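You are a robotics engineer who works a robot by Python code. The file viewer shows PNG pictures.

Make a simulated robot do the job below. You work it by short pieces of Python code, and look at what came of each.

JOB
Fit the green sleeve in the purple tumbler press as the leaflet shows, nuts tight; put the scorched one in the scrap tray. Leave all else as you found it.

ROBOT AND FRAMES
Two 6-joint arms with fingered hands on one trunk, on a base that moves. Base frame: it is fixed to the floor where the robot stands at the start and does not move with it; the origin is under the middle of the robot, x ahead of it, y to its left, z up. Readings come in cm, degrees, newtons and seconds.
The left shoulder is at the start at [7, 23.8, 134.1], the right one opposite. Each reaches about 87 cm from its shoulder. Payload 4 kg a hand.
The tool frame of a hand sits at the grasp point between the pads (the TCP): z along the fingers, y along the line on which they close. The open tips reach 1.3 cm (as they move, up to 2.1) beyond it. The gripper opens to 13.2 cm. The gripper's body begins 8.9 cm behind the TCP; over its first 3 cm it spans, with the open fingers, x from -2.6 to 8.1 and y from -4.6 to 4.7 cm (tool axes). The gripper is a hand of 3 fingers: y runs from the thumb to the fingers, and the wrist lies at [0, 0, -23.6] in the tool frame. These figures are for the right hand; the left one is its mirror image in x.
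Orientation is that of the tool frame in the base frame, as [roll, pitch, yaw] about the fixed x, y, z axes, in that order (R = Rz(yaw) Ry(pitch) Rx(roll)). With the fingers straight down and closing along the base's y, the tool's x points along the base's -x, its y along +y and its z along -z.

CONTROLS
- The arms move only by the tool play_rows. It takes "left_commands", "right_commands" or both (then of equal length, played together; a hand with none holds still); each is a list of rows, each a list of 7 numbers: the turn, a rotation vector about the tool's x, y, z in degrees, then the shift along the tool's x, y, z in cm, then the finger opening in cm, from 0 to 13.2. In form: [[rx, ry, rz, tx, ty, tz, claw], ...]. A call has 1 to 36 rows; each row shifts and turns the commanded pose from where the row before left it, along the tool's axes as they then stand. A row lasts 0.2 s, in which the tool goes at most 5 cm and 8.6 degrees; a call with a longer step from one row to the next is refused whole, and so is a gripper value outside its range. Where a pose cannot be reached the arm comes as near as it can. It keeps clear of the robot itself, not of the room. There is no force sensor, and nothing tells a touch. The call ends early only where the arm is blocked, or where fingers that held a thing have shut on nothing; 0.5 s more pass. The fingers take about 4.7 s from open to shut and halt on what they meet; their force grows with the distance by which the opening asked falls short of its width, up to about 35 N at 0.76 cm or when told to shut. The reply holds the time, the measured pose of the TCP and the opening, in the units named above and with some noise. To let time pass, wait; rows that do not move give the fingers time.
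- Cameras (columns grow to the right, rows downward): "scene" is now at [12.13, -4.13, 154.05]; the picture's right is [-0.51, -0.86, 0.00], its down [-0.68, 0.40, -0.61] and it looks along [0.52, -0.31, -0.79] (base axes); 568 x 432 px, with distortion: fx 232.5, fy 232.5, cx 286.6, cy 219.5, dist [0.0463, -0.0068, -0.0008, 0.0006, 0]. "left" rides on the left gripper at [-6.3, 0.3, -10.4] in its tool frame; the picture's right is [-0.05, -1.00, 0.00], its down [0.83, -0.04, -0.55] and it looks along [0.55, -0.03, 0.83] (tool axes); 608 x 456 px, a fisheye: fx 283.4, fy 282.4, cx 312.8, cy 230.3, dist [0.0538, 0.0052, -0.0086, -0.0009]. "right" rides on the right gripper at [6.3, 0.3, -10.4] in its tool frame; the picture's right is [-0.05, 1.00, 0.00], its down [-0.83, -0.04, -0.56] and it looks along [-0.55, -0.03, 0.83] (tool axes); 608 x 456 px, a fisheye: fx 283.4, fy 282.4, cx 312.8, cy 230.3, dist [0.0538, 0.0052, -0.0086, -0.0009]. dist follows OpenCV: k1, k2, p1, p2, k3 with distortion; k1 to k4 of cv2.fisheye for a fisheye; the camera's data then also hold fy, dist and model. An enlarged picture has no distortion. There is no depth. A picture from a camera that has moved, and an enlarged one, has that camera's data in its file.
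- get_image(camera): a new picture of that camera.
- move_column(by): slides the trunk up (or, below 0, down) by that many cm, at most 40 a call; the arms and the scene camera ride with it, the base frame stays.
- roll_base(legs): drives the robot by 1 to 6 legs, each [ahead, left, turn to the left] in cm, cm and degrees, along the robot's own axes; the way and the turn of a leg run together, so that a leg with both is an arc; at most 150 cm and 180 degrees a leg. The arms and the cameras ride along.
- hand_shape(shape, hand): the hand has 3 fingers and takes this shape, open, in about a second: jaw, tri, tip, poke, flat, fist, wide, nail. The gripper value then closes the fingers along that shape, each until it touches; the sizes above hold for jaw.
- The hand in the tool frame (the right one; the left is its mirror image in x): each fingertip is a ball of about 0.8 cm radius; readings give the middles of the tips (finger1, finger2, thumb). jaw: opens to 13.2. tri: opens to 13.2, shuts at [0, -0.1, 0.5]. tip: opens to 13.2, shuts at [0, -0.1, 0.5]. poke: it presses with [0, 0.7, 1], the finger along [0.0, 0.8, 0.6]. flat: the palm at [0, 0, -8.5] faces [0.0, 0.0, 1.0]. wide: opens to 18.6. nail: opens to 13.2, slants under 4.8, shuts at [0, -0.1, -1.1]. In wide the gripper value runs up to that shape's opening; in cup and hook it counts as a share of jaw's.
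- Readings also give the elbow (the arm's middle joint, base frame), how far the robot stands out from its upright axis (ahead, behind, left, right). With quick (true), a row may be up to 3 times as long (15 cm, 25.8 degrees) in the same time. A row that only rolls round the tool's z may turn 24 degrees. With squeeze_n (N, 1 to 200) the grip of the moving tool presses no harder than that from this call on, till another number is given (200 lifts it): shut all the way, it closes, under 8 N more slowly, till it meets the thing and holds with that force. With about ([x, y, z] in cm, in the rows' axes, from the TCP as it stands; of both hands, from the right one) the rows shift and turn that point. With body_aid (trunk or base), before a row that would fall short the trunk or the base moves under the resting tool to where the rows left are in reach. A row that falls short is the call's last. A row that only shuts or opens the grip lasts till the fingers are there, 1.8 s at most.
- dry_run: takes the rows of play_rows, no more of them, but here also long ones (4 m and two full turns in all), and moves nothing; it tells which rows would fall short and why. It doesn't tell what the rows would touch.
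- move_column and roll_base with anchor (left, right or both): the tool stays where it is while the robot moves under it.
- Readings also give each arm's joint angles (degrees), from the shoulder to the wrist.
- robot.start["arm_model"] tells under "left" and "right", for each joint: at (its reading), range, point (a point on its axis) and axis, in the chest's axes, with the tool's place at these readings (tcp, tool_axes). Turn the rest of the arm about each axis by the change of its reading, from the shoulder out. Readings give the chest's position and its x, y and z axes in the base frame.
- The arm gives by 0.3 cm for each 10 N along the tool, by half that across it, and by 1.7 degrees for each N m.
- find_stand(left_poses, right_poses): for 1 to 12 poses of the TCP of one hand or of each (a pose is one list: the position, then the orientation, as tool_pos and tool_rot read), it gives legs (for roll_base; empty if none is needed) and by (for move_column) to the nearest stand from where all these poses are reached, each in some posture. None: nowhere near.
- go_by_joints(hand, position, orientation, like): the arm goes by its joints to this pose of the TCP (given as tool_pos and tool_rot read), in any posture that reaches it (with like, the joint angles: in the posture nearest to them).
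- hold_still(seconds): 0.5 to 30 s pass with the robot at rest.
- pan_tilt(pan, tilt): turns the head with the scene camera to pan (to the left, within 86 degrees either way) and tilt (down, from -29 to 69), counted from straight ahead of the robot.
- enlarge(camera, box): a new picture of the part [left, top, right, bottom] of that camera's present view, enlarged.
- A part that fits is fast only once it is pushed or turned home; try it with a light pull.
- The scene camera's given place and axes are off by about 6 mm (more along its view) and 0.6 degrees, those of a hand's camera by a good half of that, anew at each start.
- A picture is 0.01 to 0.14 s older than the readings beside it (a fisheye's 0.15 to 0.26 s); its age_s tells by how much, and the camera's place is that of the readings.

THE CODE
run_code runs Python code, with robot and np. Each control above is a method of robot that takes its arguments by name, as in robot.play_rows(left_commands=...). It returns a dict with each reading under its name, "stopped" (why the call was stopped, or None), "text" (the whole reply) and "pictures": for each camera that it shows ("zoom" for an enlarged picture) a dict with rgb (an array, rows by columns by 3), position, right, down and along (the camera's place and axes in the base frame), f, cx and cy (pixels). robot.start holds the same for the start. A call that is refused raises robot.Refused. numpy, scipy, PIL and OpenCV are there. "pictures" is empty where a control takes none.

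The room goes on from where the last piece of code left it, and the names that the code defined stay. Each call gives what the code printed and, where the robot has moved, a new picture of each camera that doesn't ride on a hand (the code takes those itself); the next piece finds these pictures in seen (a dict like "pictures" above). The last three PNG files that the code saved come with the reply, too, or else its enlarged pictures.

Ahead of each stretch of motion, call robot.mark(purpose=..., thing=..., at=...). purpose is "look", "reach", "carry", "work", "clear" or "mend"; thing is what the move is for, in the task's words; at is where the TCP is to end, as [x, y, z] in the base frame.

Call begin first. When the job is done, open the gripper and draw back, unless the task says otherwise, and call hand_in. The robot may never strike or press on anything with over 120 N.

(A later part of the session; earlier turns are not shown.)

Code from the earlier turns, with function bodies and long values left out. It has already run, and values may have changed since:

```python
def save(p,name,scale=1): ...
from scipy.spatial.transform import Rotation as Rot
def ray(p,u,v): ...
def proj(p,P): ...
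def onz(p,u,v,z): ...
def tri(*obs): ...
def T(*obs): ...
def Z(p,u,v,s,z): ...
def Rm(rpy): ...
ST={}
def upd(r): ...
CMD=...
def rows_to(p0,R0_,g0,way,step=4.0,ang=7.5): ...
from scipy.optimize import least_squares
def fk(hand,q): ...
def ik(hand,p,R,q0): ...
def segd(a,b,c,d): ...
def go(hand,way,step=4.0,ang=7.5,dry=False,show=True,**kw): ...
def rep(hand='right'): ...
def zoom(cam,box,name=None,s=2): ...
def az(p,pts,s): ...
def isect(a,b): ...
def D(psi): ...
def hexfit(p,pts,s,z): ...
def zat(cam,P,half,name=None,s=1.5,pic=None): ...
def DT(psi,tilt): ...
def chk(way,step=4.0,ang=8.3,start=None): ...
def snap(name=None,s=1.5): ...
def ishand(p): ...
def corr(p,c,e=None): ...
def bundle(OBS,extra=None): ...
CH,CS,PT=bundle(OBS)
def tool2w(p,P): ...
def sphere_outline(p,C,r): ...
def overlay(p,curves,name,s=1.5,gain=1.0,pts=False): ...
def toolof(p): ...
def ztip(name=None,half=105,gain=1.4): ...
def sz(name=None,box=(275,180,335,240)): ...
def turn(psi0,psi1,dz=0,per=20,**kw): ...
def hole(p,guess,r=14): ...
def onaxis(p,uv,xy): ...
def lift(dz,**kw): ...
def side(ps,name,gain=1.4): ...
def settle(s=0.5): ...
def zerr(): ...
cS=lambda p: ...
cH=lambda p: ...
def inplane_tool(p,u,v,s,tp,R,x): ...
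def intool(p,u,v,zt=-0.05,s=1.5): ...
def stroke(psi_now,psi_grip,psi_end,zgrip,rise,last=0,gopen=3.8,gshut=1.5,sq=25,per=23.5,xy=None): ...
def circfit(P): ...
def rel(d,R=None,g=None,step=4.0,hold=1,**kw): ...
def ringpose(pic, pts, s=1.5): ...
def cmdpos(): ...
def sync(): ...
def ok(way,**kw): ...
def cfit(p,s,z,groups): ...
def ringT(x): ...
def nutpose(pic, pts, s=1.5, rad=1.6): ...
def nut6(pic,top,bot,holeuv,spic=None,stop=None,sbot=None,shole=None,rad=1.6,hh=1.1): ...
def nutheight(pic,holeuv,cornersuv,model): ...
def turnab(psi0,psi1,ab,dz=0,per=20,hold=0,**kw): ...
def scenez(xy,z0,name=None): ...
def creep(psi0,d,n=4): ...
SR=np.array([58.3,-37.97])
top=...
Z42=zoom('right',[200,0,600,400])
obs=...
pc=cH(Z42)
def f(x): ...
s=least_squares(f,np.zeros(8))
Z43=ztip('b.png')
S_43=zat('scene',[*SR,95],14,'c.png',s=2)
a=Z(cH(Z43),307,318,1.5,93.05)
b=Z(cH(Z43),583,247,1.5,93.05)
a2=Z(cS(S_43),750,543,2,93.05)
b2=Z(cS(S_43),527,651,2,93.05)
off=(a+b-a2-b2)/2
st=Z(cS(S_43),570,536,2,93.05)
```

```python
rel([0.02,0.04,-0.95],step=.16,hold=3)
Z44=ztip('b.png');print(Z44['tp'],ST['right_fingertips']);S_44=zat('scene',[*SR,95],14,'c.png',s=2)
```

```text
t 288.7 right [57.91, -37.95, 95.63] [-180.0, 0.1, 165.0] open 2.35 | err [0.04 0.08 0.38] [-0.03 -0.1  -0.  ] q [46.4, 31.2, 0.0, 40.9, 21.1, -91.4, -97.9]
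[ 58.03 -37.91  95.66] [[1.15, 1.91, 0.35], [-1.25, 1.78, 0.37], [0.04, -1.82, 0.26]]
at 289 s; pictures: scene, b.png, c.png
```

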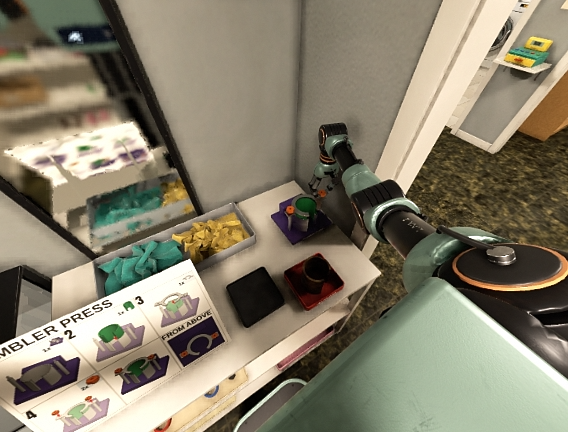

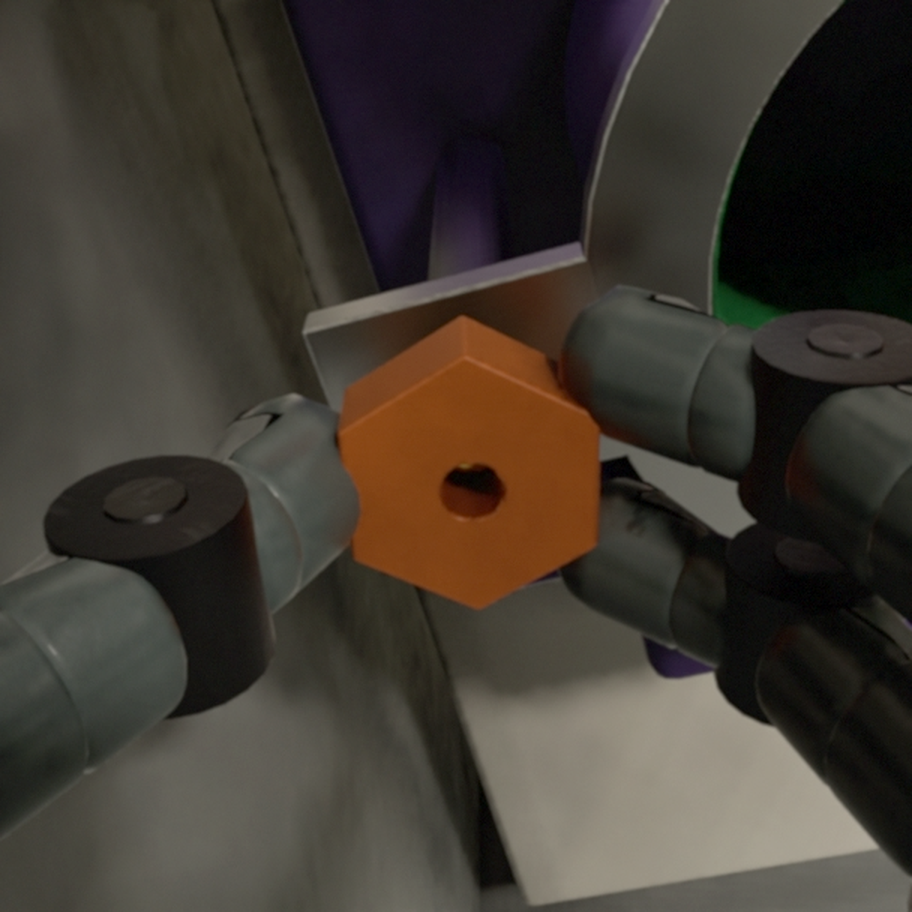

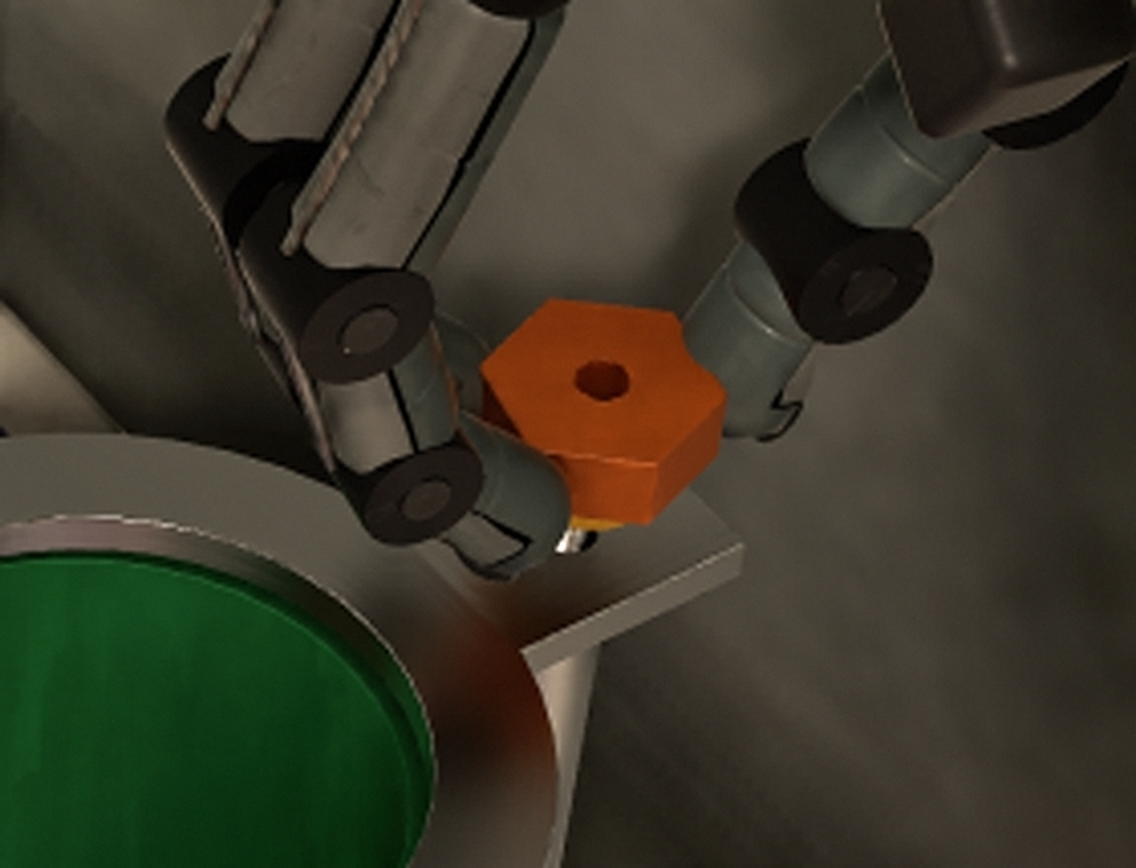

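```python
a=Z(cH(Z44),302,333,1.5,93.05);b=Z(cH(Z44),587,261,1.5,93.05);a2=Z(cS(S_44),745,544,2,93.05);b2=Z(cS(S_44),521,652,2,93.05);print(a,b,a2,b2)
off=(a+b-a2-b2)/2;st=Z(cS(S_44),564,537,2,93.05);print('stud in hand frame',st+off)
for z in (95.5,95.65,95.8): print(z,Z(cS(S_44),602,381,2,z)-st,Z(cH(Z44),472.5,492,1.5,z)-st-off)
sync()
```

```text
[ 56.75 -39.61  93.05] [ 56.92 -35.96  93.05] [ 56.79 -39.72  93.05] [ 56.94 -36.13  93.05]
stud in hand frame [ 58.16 -37.76  93.05]
95.5 [ 0.13 -0.33  2.45] [ 0.05 -0.06  2.45]
95.65 [ 0.02 -0.22  2.6 ] [-0.04 -0.03  2.6 ]
95.8 [-0.09 -0.1   2.75] [-0.13 -0.01  2.75]
sync [-0.02  0.1   0.01]
at 289 s; pictures: scene
```

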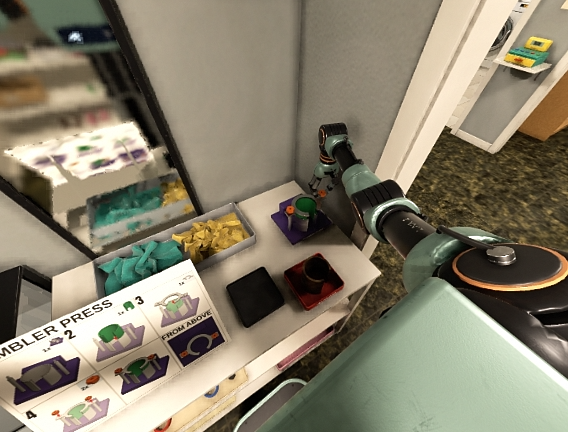

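```python
robot.mark(purpose='work',thing='right nut',at=[*SR,94.7])
ab=np.array([0,0.14,0]);p,R,g=CMD['right'];AX=p+R.apply(ab)
way=[(AX+np.array([0.1,0.07,0.0])*min(1,(i+1)/3)-D(ps).apply(ab),D(ps)) for i,ps in enumerate(np.linspace(165,207,7)[1:])]
way+=[(way[-1][0],None)]*2
go('right',way)
Z45=ztip('b.png');print(Z45['tp'],ST['right_fingertips']);S_45=zat('scene',[*SR,95],14,'c.png',s=2)
```

```text
t 290.5 right [58.18, -38.05, 95.33] [-179.8, 0.1, -153.2] open 2.29 | err [ 0.13 -0.2   0.07] [-0.13 -0.18 -0.2 ] q [46.1, 31.0, 0.0, 41.2, 21.0, -91.1, -139.7]
[ 58.08 -37.99  95.34] [[1.19, 1.84, 0.44], [-1.25, 1.78, 0.37], [0.03, -1.87, 0.38]]
at 290 s; pictures: scene, b.png, c.png
```

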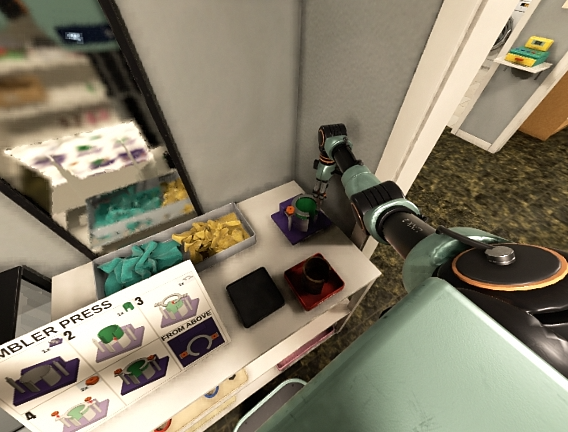

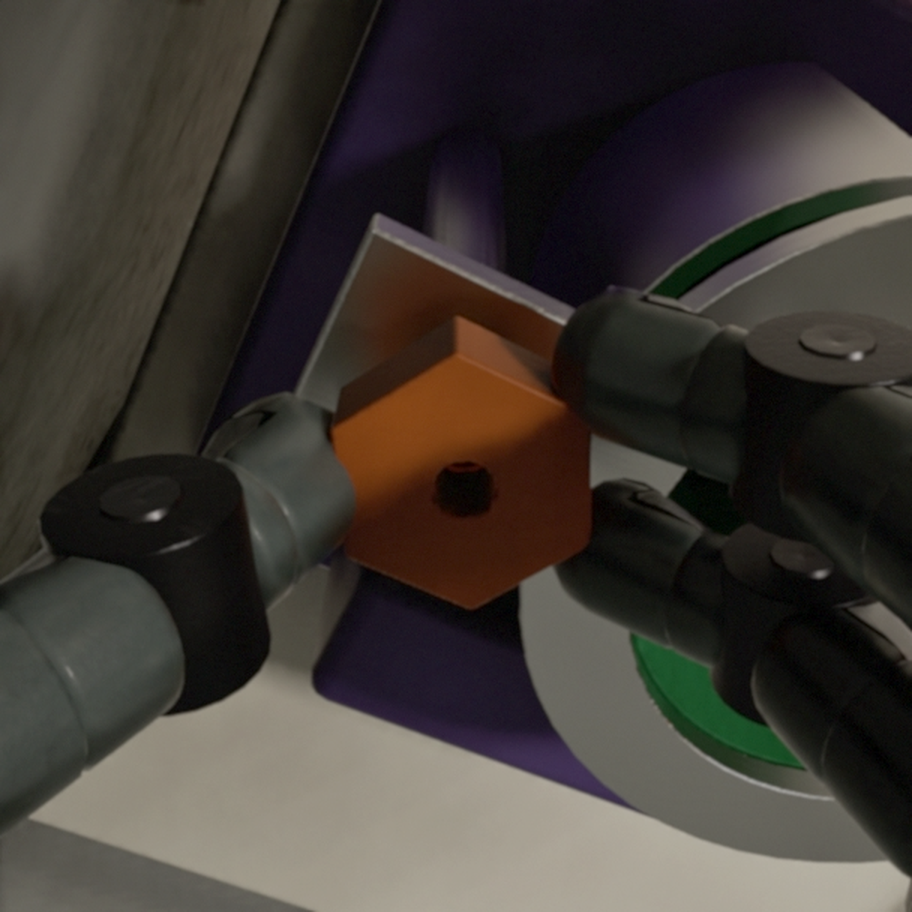

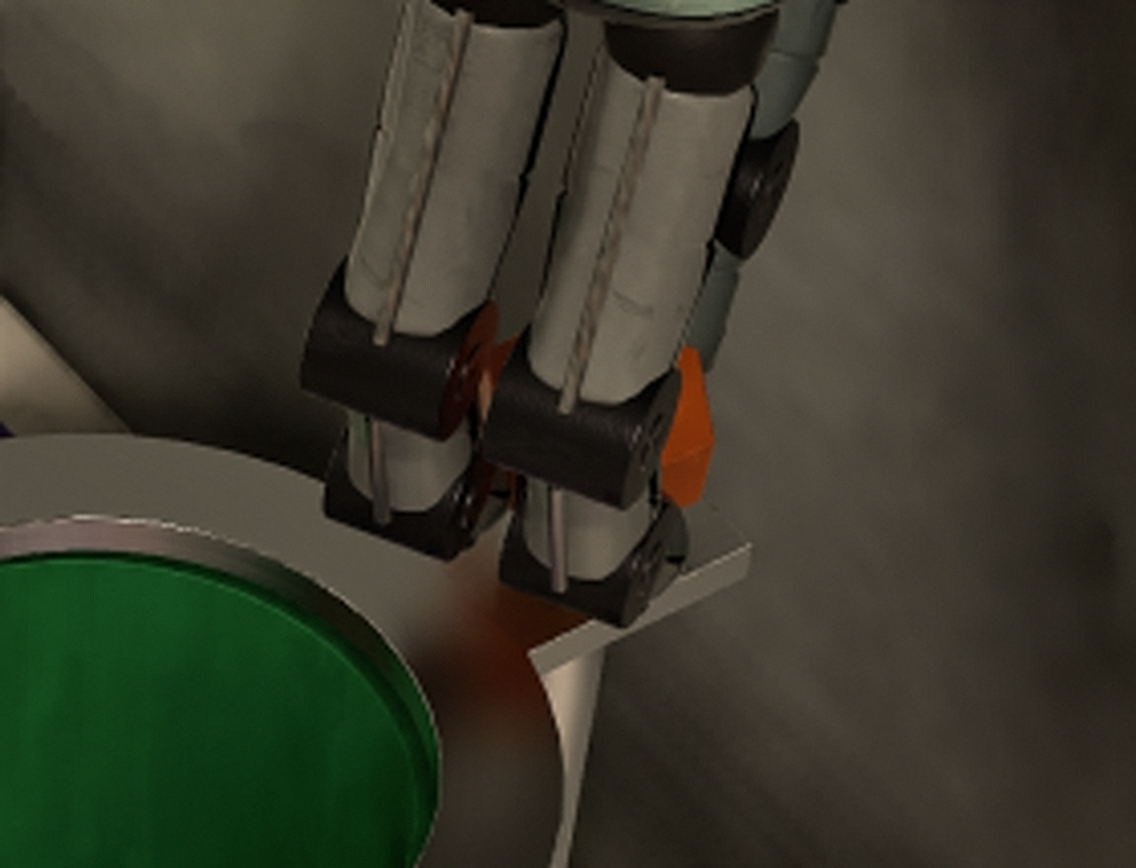

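```python
sync()
SRc=np.array([58.14,-37.96])
go('right',[([*SRc,95.08],D(199)),([*SRc,95.0],D(191))],ang=8.3)
turn(191,131,-0.05,15)
f=np.array(ST['right_fingertips']);print(f[:,1],scenez(SR,95.25,'a.png')[1:]);assert abs(f[0,1]-f[1,1])<0.45
turn(131,-33,-0.05,21)
Z46=ztip('b.png');print(ST['right_fingertips']);print(scenez(SR,95.2,'c.png')[1:]);tot=240
```

```text
sync [ 0.   -0.04  0.04]
t 291.4 right [58.27, -38.02, 94.99] [-179.8, -0.1, -169.4] open 2.28 | err [ 0.13 -0.06 -0.01] [-0.22  0.06 -0.4 ] q [47.1, 30.7, 0.0, 39.1, 20.3, -90.3, -123.9]
t 292.6 right [58.1, -38.02, 95.02] [180.0, 0.0, 130.7] open 2.24 | err [-0.04 -0.06  0.07] [ 0.  -0.  -0.3] q [46.8, 30.7, 0.0, 39.4, 20.5, -90.3, -63.9]
[ 1.84  1.78 -1.87] (array([ 58.3 , -37.97,  95.24]), array([293.16, 203.08]))
t 294.7 right [58.17, -37.91, 94.91] [179.7, 0.1, -33.1] open 2.17 | err [0.03 0.05 0.01] [-0.2   0.25 -0.1 ] q [47.1, 30.6, 0.0, 38.9, 20.3, -90.1, 99.9]
[[1.19, 1.84, 0.44], [-1.18, 1.78, 0.47], [0.03, -1.87, 0.38]]
(array([ 58.31, -37.97,  95.19]), array([295.9 , 204.61]))
at 295 s; pictures: scene, a.png, b.png, c.png
```

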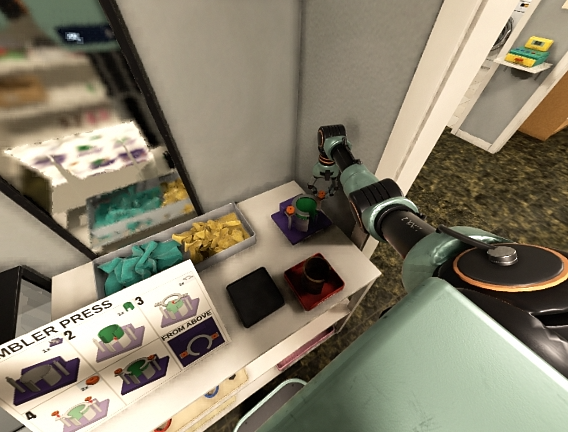

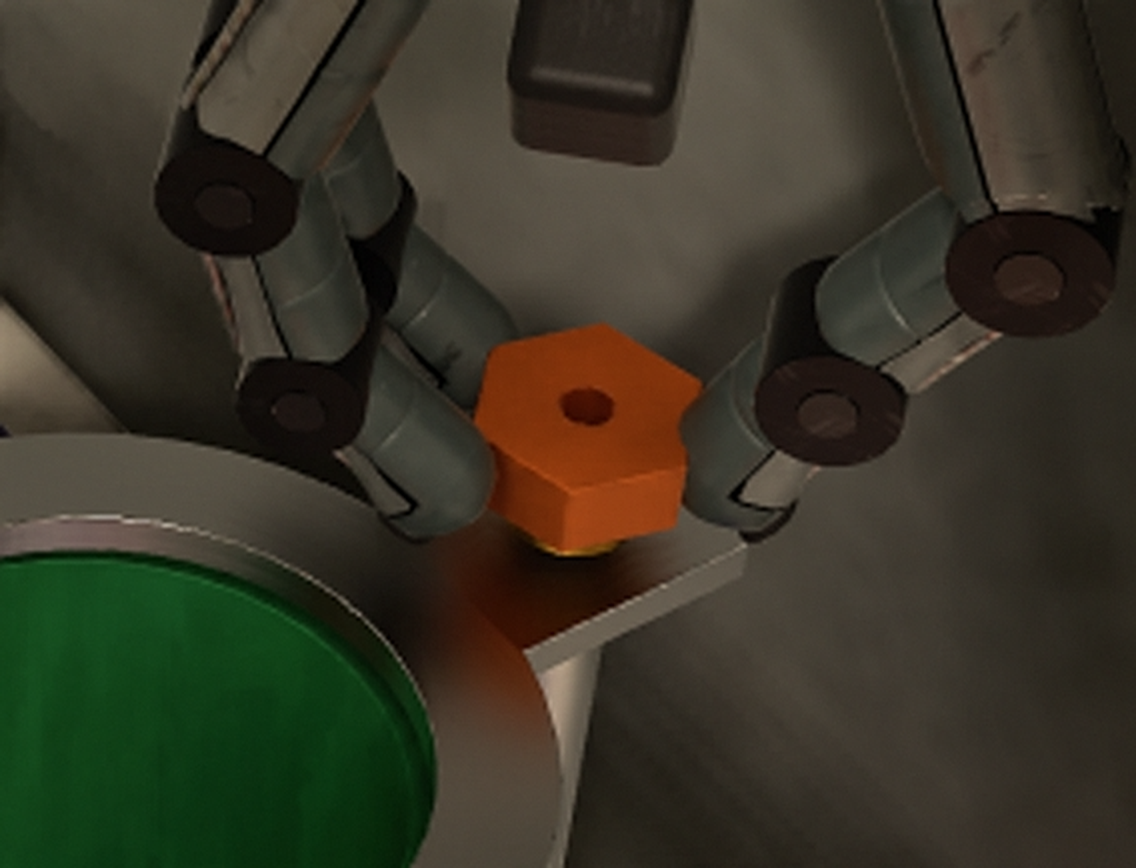

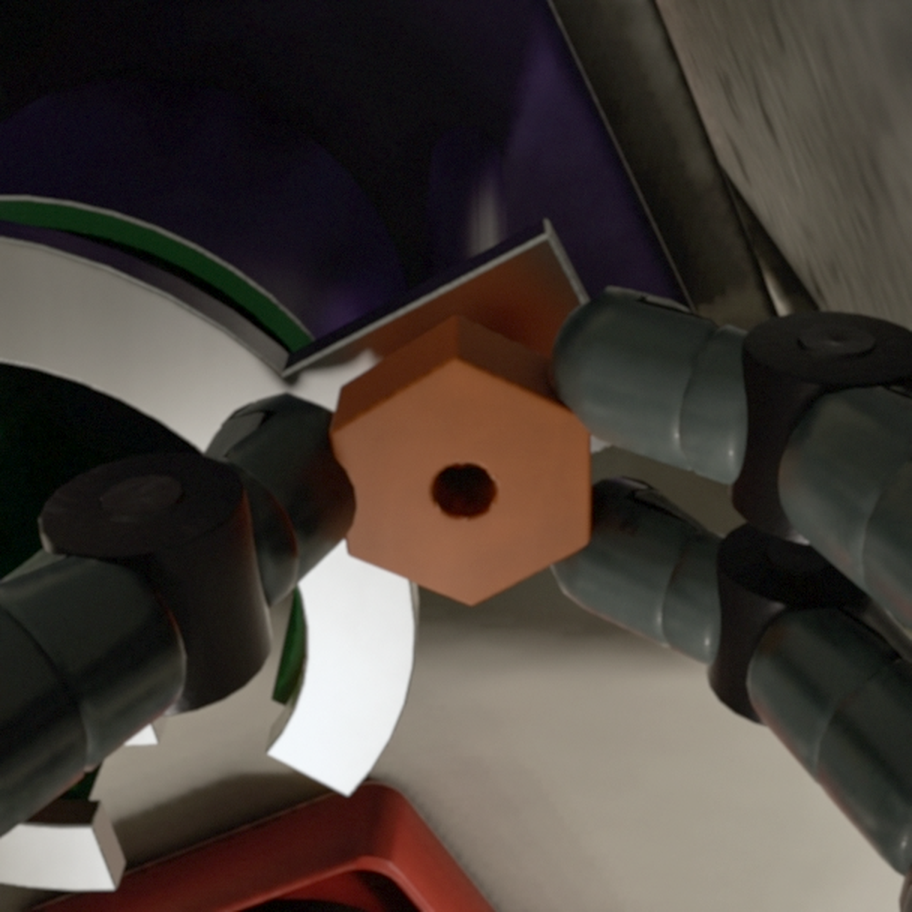

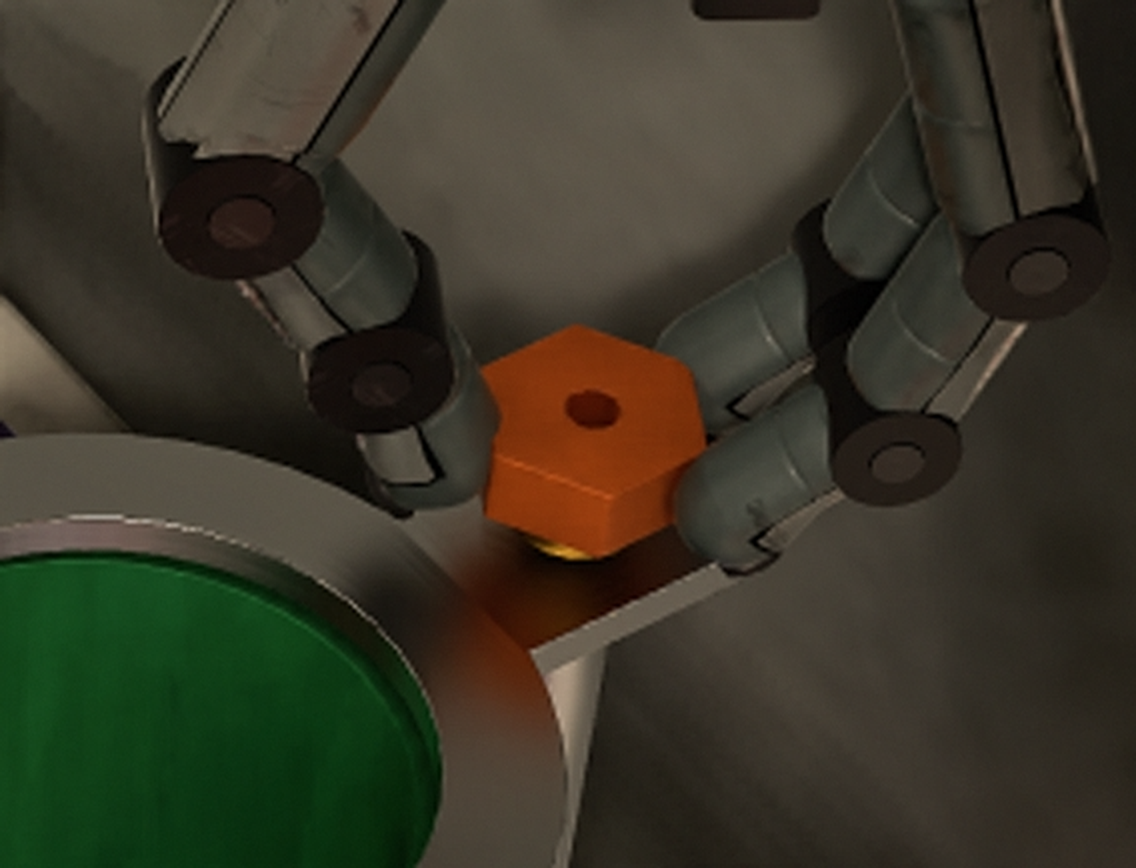

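```python
zg=95.0;zt=95.19
for k in range(3):
    sync()
    stroke(-33,208,-33,zg,-0.1,0,sq=22,gopen=3.7,xy=[58.17,-37.95] if np.linalg.norm(CMD['right'][0][:2]-[58.17,-37.95])>0.1 else None,per=22);tot+=241;zg-=0.067;zt-=0.067
    f=np.array(ST['right_fingertips']);s_,X,h=scenez(SR,zt,'b.png');print(tot,X,h,f[:,1])
    if ST['stopped'] or abs(f[0,1]-f[1,1])>0.45: break
Z47=ztip('a.png')
```

```text
sync [-0.    0.02 -0.  ]
t 302.1 right [58.38, -37.91, 95.03] [-179.9, 0.0, -33.3] open 2.33 | err [0.24 0.03 0.13] [ 0.08 -0.05 -0.3 ] q [47.0, 30.7, 0.0, 38.9, 20.6, -89.9, 99.9]
481 [ 58.31 -37.97  95.12] [295.72 206.72] [ 1.55  1.93 -1.89]
sync [ 0.03 -0.06  0.03]
t 309.9 right [58.28, -37.93, 94.75] [179.8, 0.0, -32.9] open 2.21 | err [ 0.11  0.07 -0.08] [-0.17  0.11  0.1 ] q [47.3, 30.5, 0.0, 38.1, 20.0, -89.6, 99.6]
722 [ 58.3  -37.97  95.05] [295.54 208.52] [ 1.64  1.77 -1.91]
sync [-0.03 -0.   -0.05]
t 317.3 right [58.24, -37.97, 94.69] [-179.9, -0.2, -33.1] open 2.24 | err [ 0.1   0.03 -0.08] [-0.03 -0.22 -0.1 ] q [47.0, 30.7, 0.0, 38.7, 20.5, -89.6, 99.7]
963 [ 58.3  -37.97  94.99] [294.93 210.45] [ 1.59  1.77 -1.94]
at 317 s; pictures: scene, b.png, a.png
```

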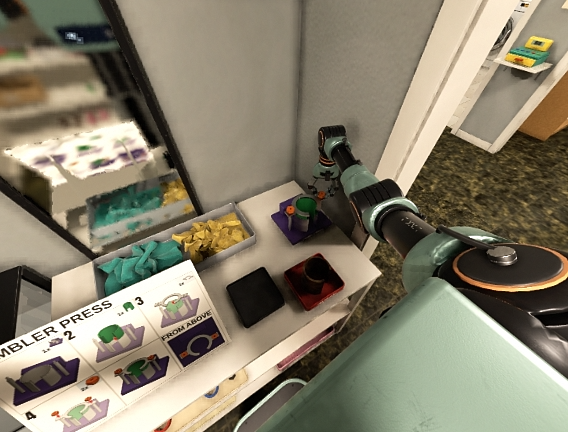

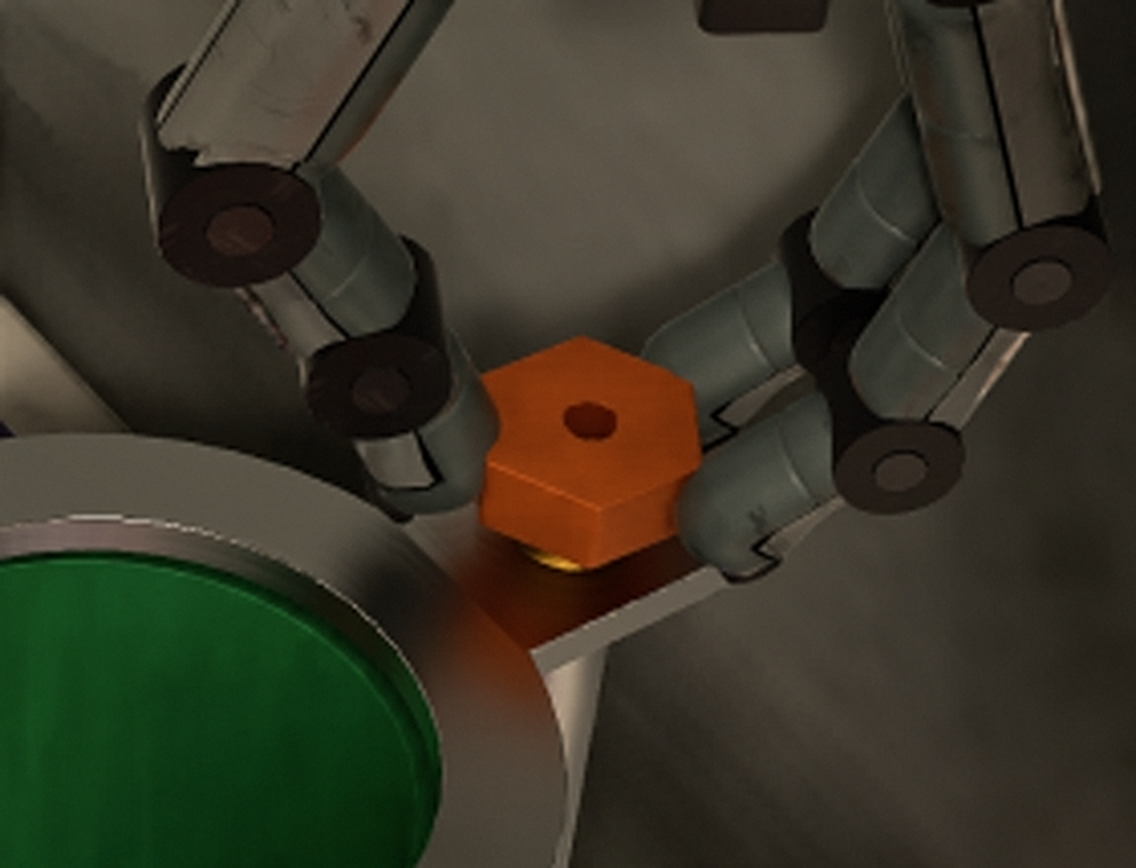

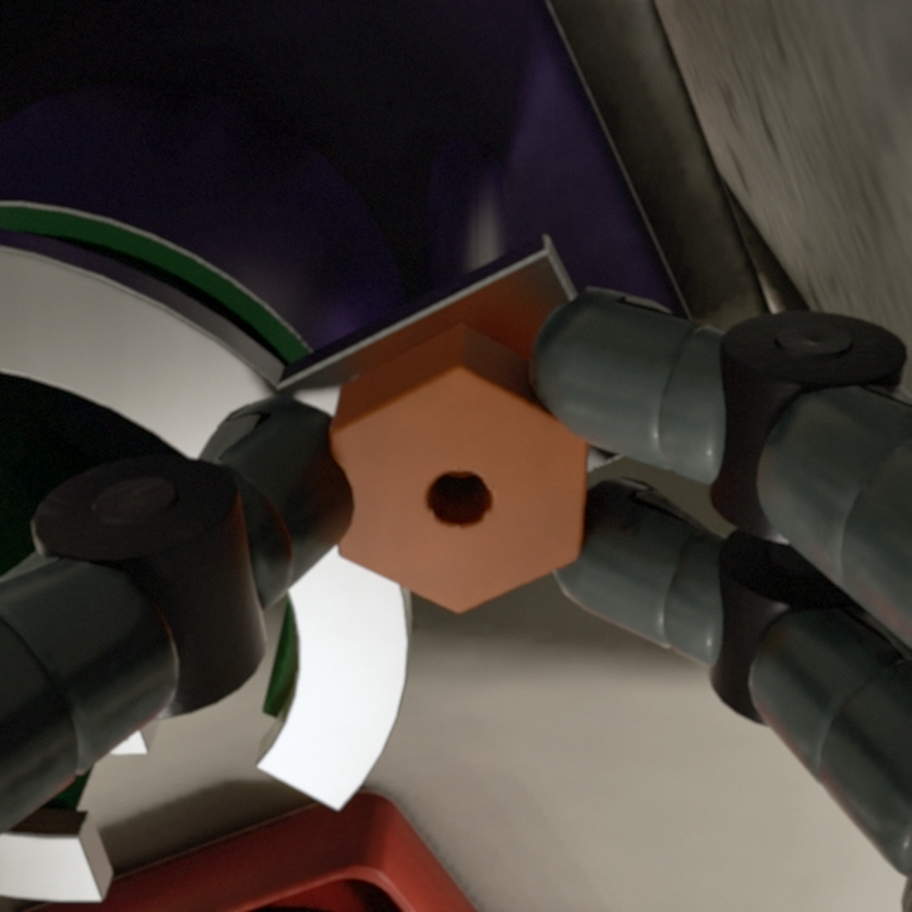

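```python
zg=94.82
for k in range(2):
    sync()
    stroke(-33,205.5,-33,zg,-0.08,0,sq=22,gopen=3.7,xy=[58.24,-37.93] if np.linalg.norm(CMD['right'][0][:2]-[58.24,-37.93])>0.08 else None,per=22);tot+=239;zg-=0.067;zt-=0.067
    f=np.array(ST['right_fingertips']);s_,X,h=scenez(SR,zt,'b.png');print(tot,X,h,f[:,1])
    if ST['stopped'] or abs(f[0,1]-f[1,1])>0.45: break
Z48=ztip('a.png')
```

```text
sync [-0.01 -0.    0.03]
t 324.7 right [58.17, -37.83, 94.66] [179.7, 0.1, -33.3] open 2.37 | err [-0.07  0.1  -0.08] [-0.2   0.25 -0.3 ] q [47.6, 30.3, 0.0, 37.6, 19.7, -89.4, 99.9]
1202 [ 58.29 -37.98  94.93] [292.72 211.85] [ 1.81  1.71 -1.94]
sync [ 0.02  0.   -0.02]
t 331.9 right [58.08, -37.77, 94.58] [179.8, 0.4, -33.2] open 2.16 | err [-0.18  0.16 -0.09] [ 0.05  0.44 -0.2 ] q [47.7, 30.2, 0.0, 37.3, 19.7, -89.4, 99.7]
1441 [ 58.31 -37.96  94.84] [293.1 214. ] [ 1.84  1.59 -1.87]
at 332 s; pictures: scene, b.png, a.png
```

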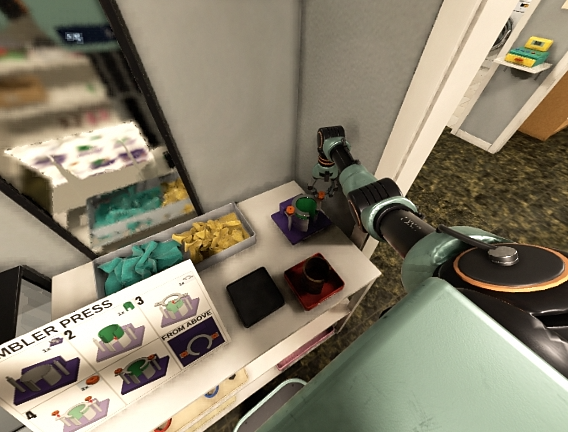

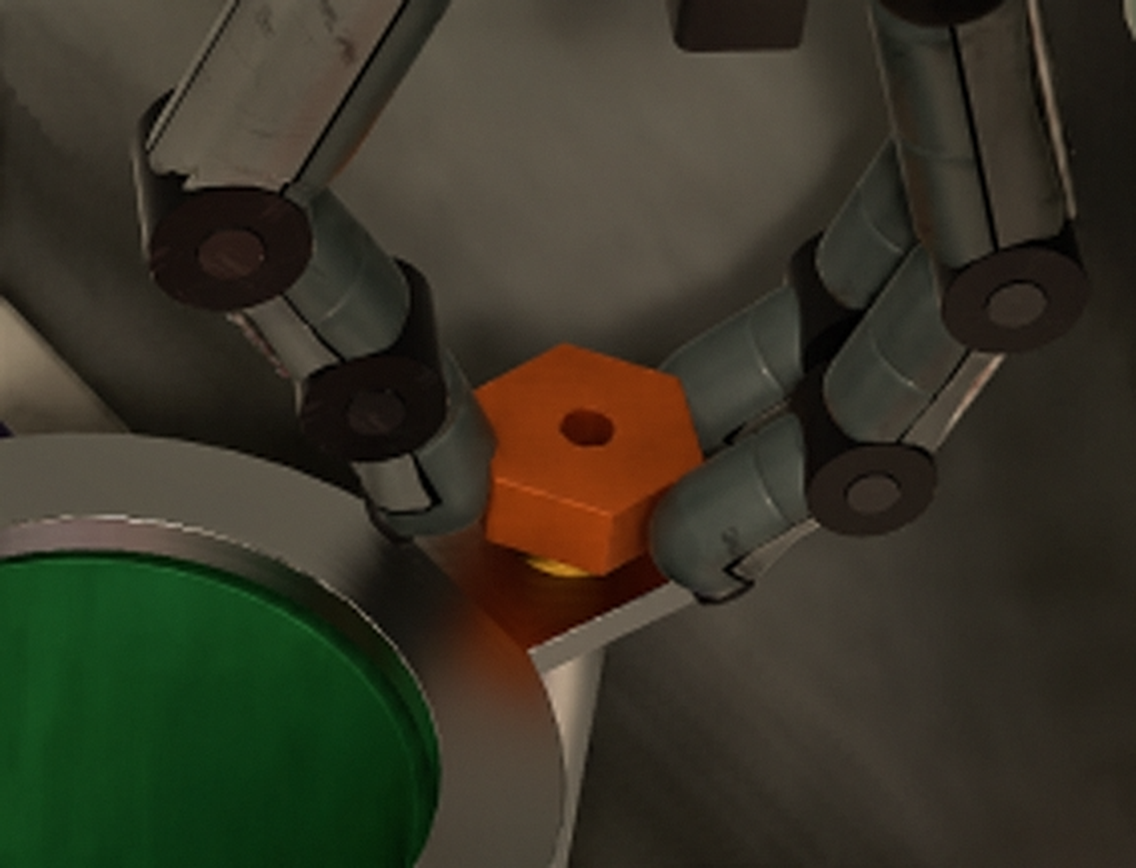

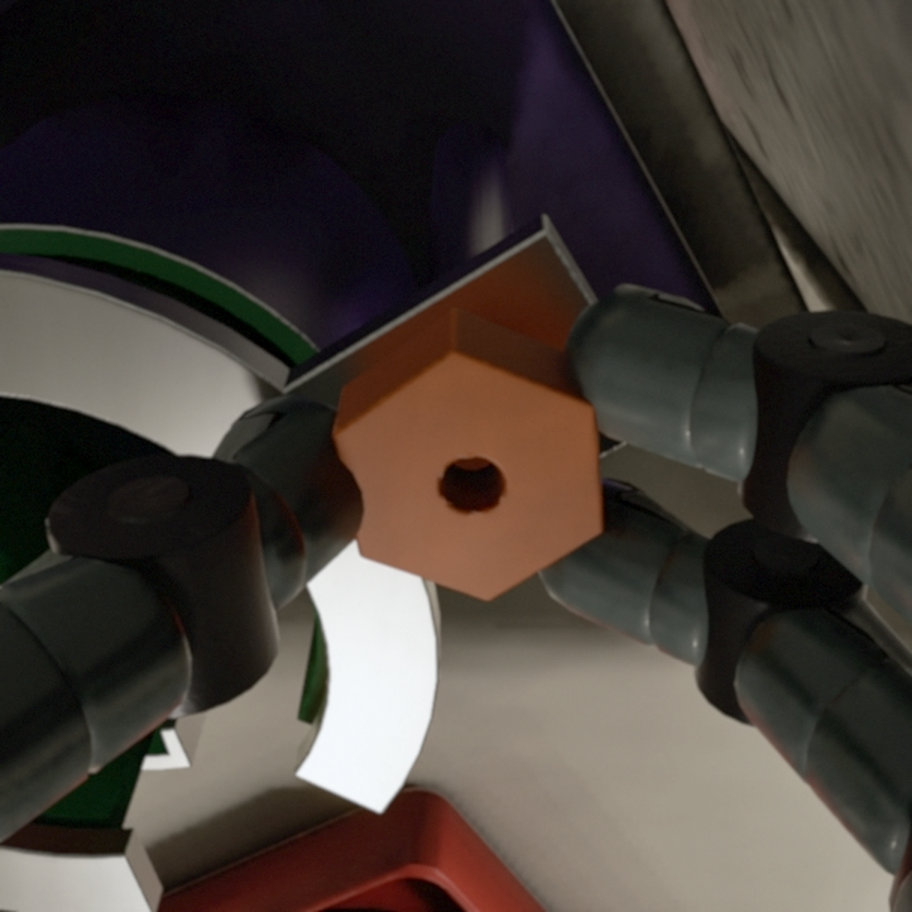

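```python
sync()
stroke(-33,91,31,94.78,-0.02,0,sq=25,gopen=3.7,per=8.6,xy=[58.2,-37.93])
r=upd(robot.play_rows(right_commands=[[0,0,0,0,0,0,1.5]]*2));rep();print(ST['right_fingertips'])
print(scenez(SR,94.83,'b.png')[1:]);Z49=ztip('a.png')
```

```text
sync [-0.05  0.   -0.04]
t 337.3 right [58.26, -37.94, 94.61] [-179.9, 0.3, 31.0] open 2.36 | err [ 0.06 -0.01 -0.15] [-0.07  0.31 -0.  ] q [47.6, 30.3, 0.0, 37.4, 19.8, -89.3, 35.5]
t 337.7 right [58.26, -37.94, 94.61] [-179.9, 0.3, 31.0] open 2.35 | err [ 0.06 -0.01 -0.15] [-0.07  0.31 -0.  ] q [47.6, 30.3, 0.0, 37.4, 19.8, -89.3, 35.5]
[[1.18, 1.68, 0.42], [-1.22, 1.86, 0.44], [0.01, -1.83, 0.34]]
(array([ 58.34, -37.93,  94.64]), array([289.33, 219.87]))
at 338 s; pictures: scene, b.png, a.png
```

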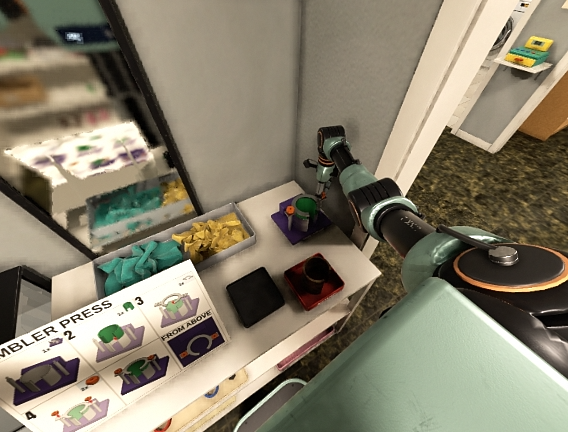

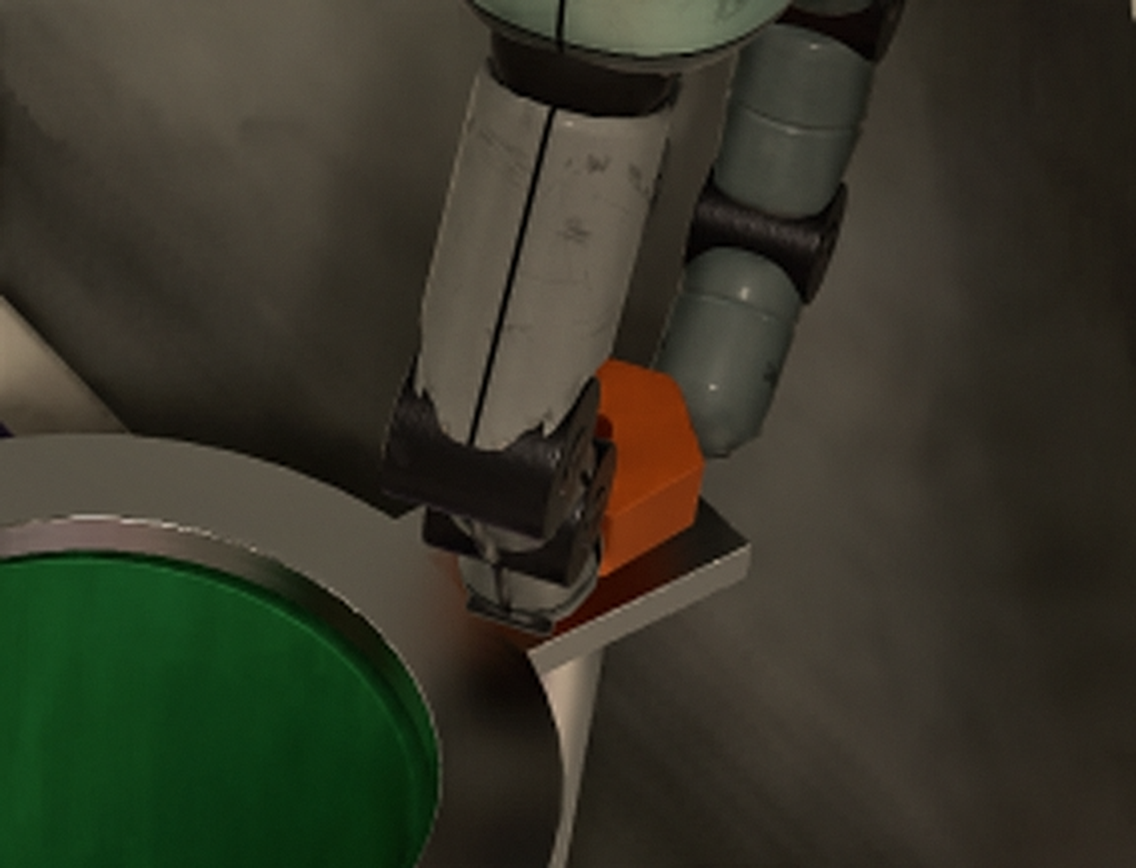

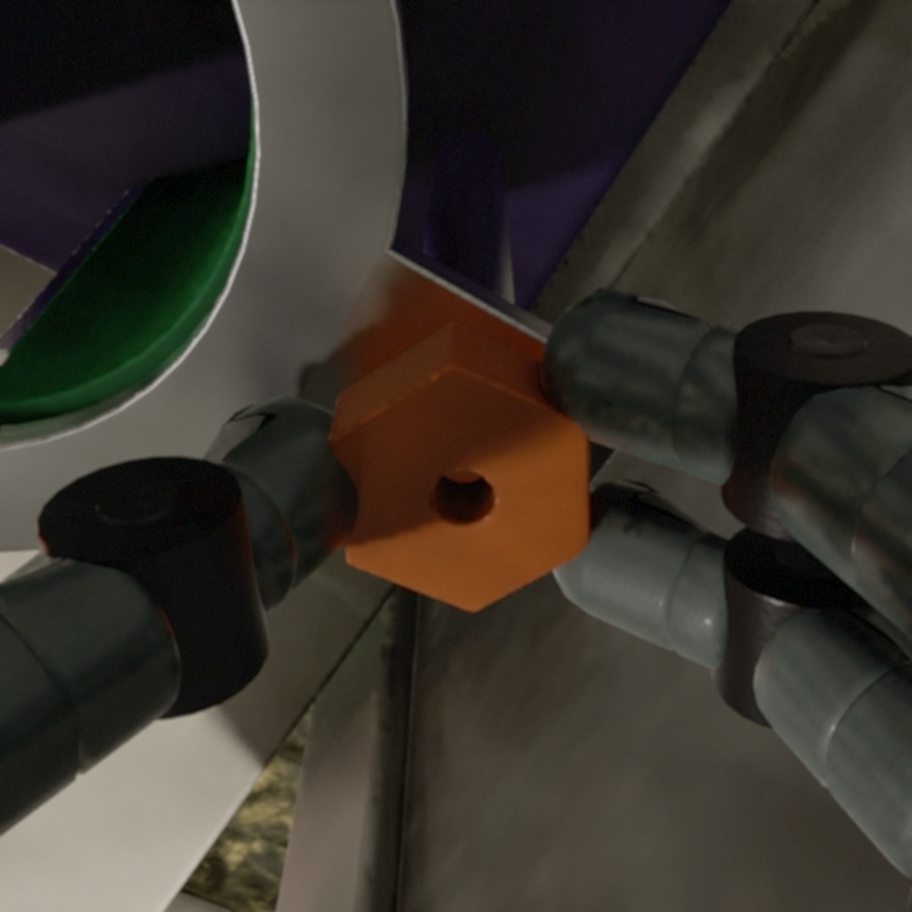

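```python
creep(31,35,7)
print(scenez(SR,94.83,'b.png')[1:]);Z50=ztip('a.png')
```

```text
t 339.6 right [58.25, -37.93, 94.61] [179.9, 0.2, -3.7] open 2.36 | err [ 0.05  0.   -0.15] [-0.09  0.21  0.3 ] q [47.7, 30.3, 0.0, 37.3, 19.8, -89.3, 70.1]
None [[1.18, 1.68, 0.42], [-1.23, 1.73, 0.47], [0.01, -1.83, 0.34]]
(array([ 58.3 , -37.97,  94.84]), array([291.11, 214.3 ]))
at 340 s; pictures: scene, b.png, a.png
```

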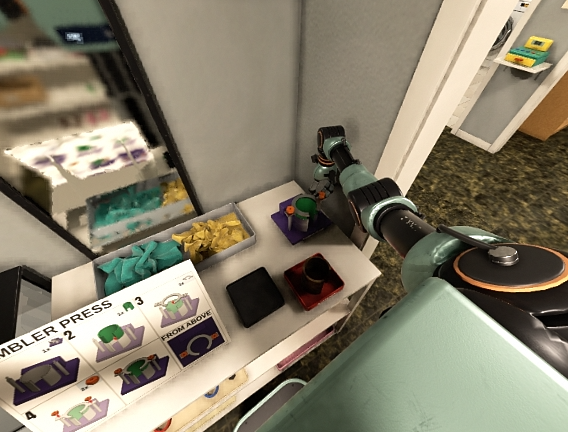

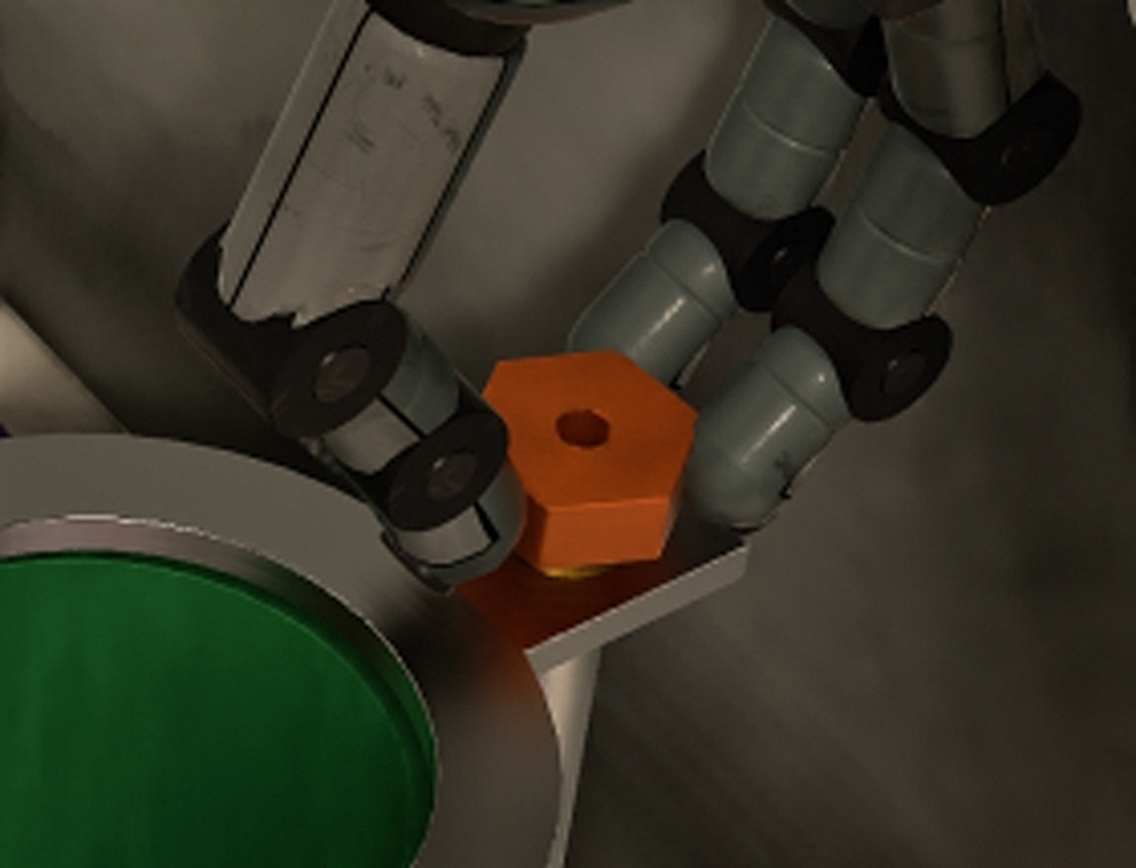

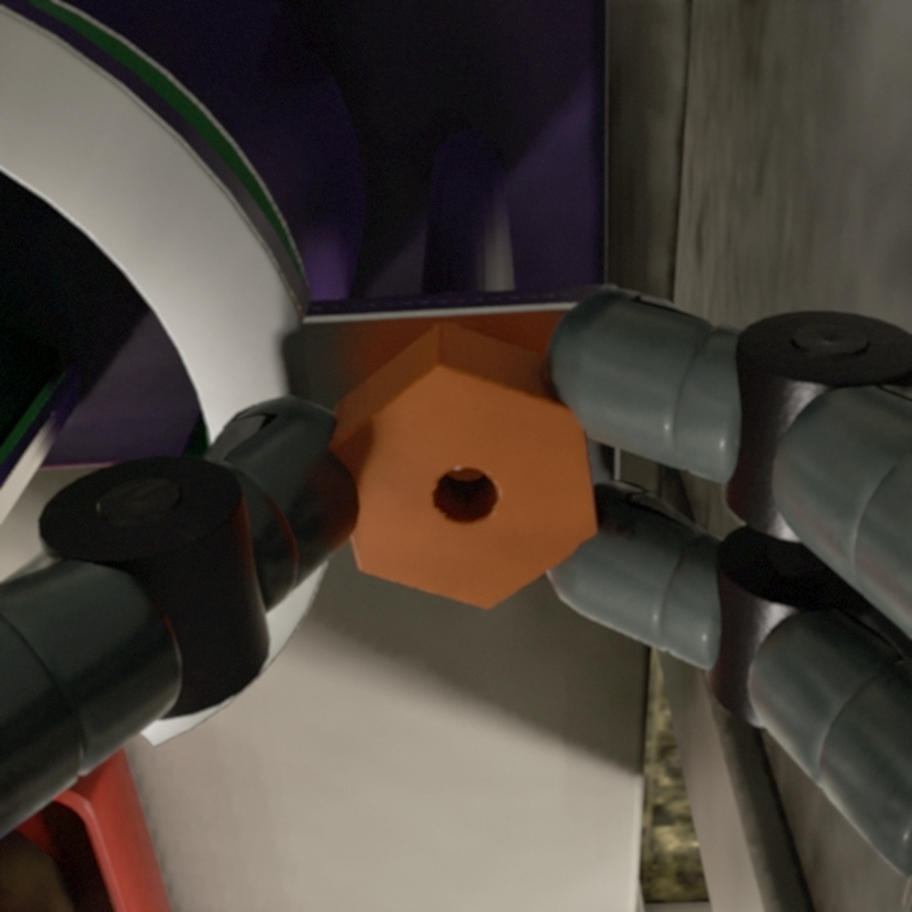

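```python
creep(-4,15,3)
print(scenez(SR,94.83,'b.png')[1:]);Z51=ztip('a.png')
```

```text
t 340.7 right [58.23, -37.82, 94.61] [179.8, 0.2, -18.7] open 2.27 | err [ 0.03  0.11 -0.15] [-0.12  0.25  0.3 ] q [47.4, 30.3, 0.0, 37.8, 19.9, -89.5, 85.3]
None [[1.18, 1.85, 0.45], [-1.14, 1.5, 0.39], [0.0, -1.84, 0.28]]
(array([ 58.3 , -37.97,  94.84]), array([290.97, 213.97]))
at 341 s; pictures: scene, b.png, a.png
```

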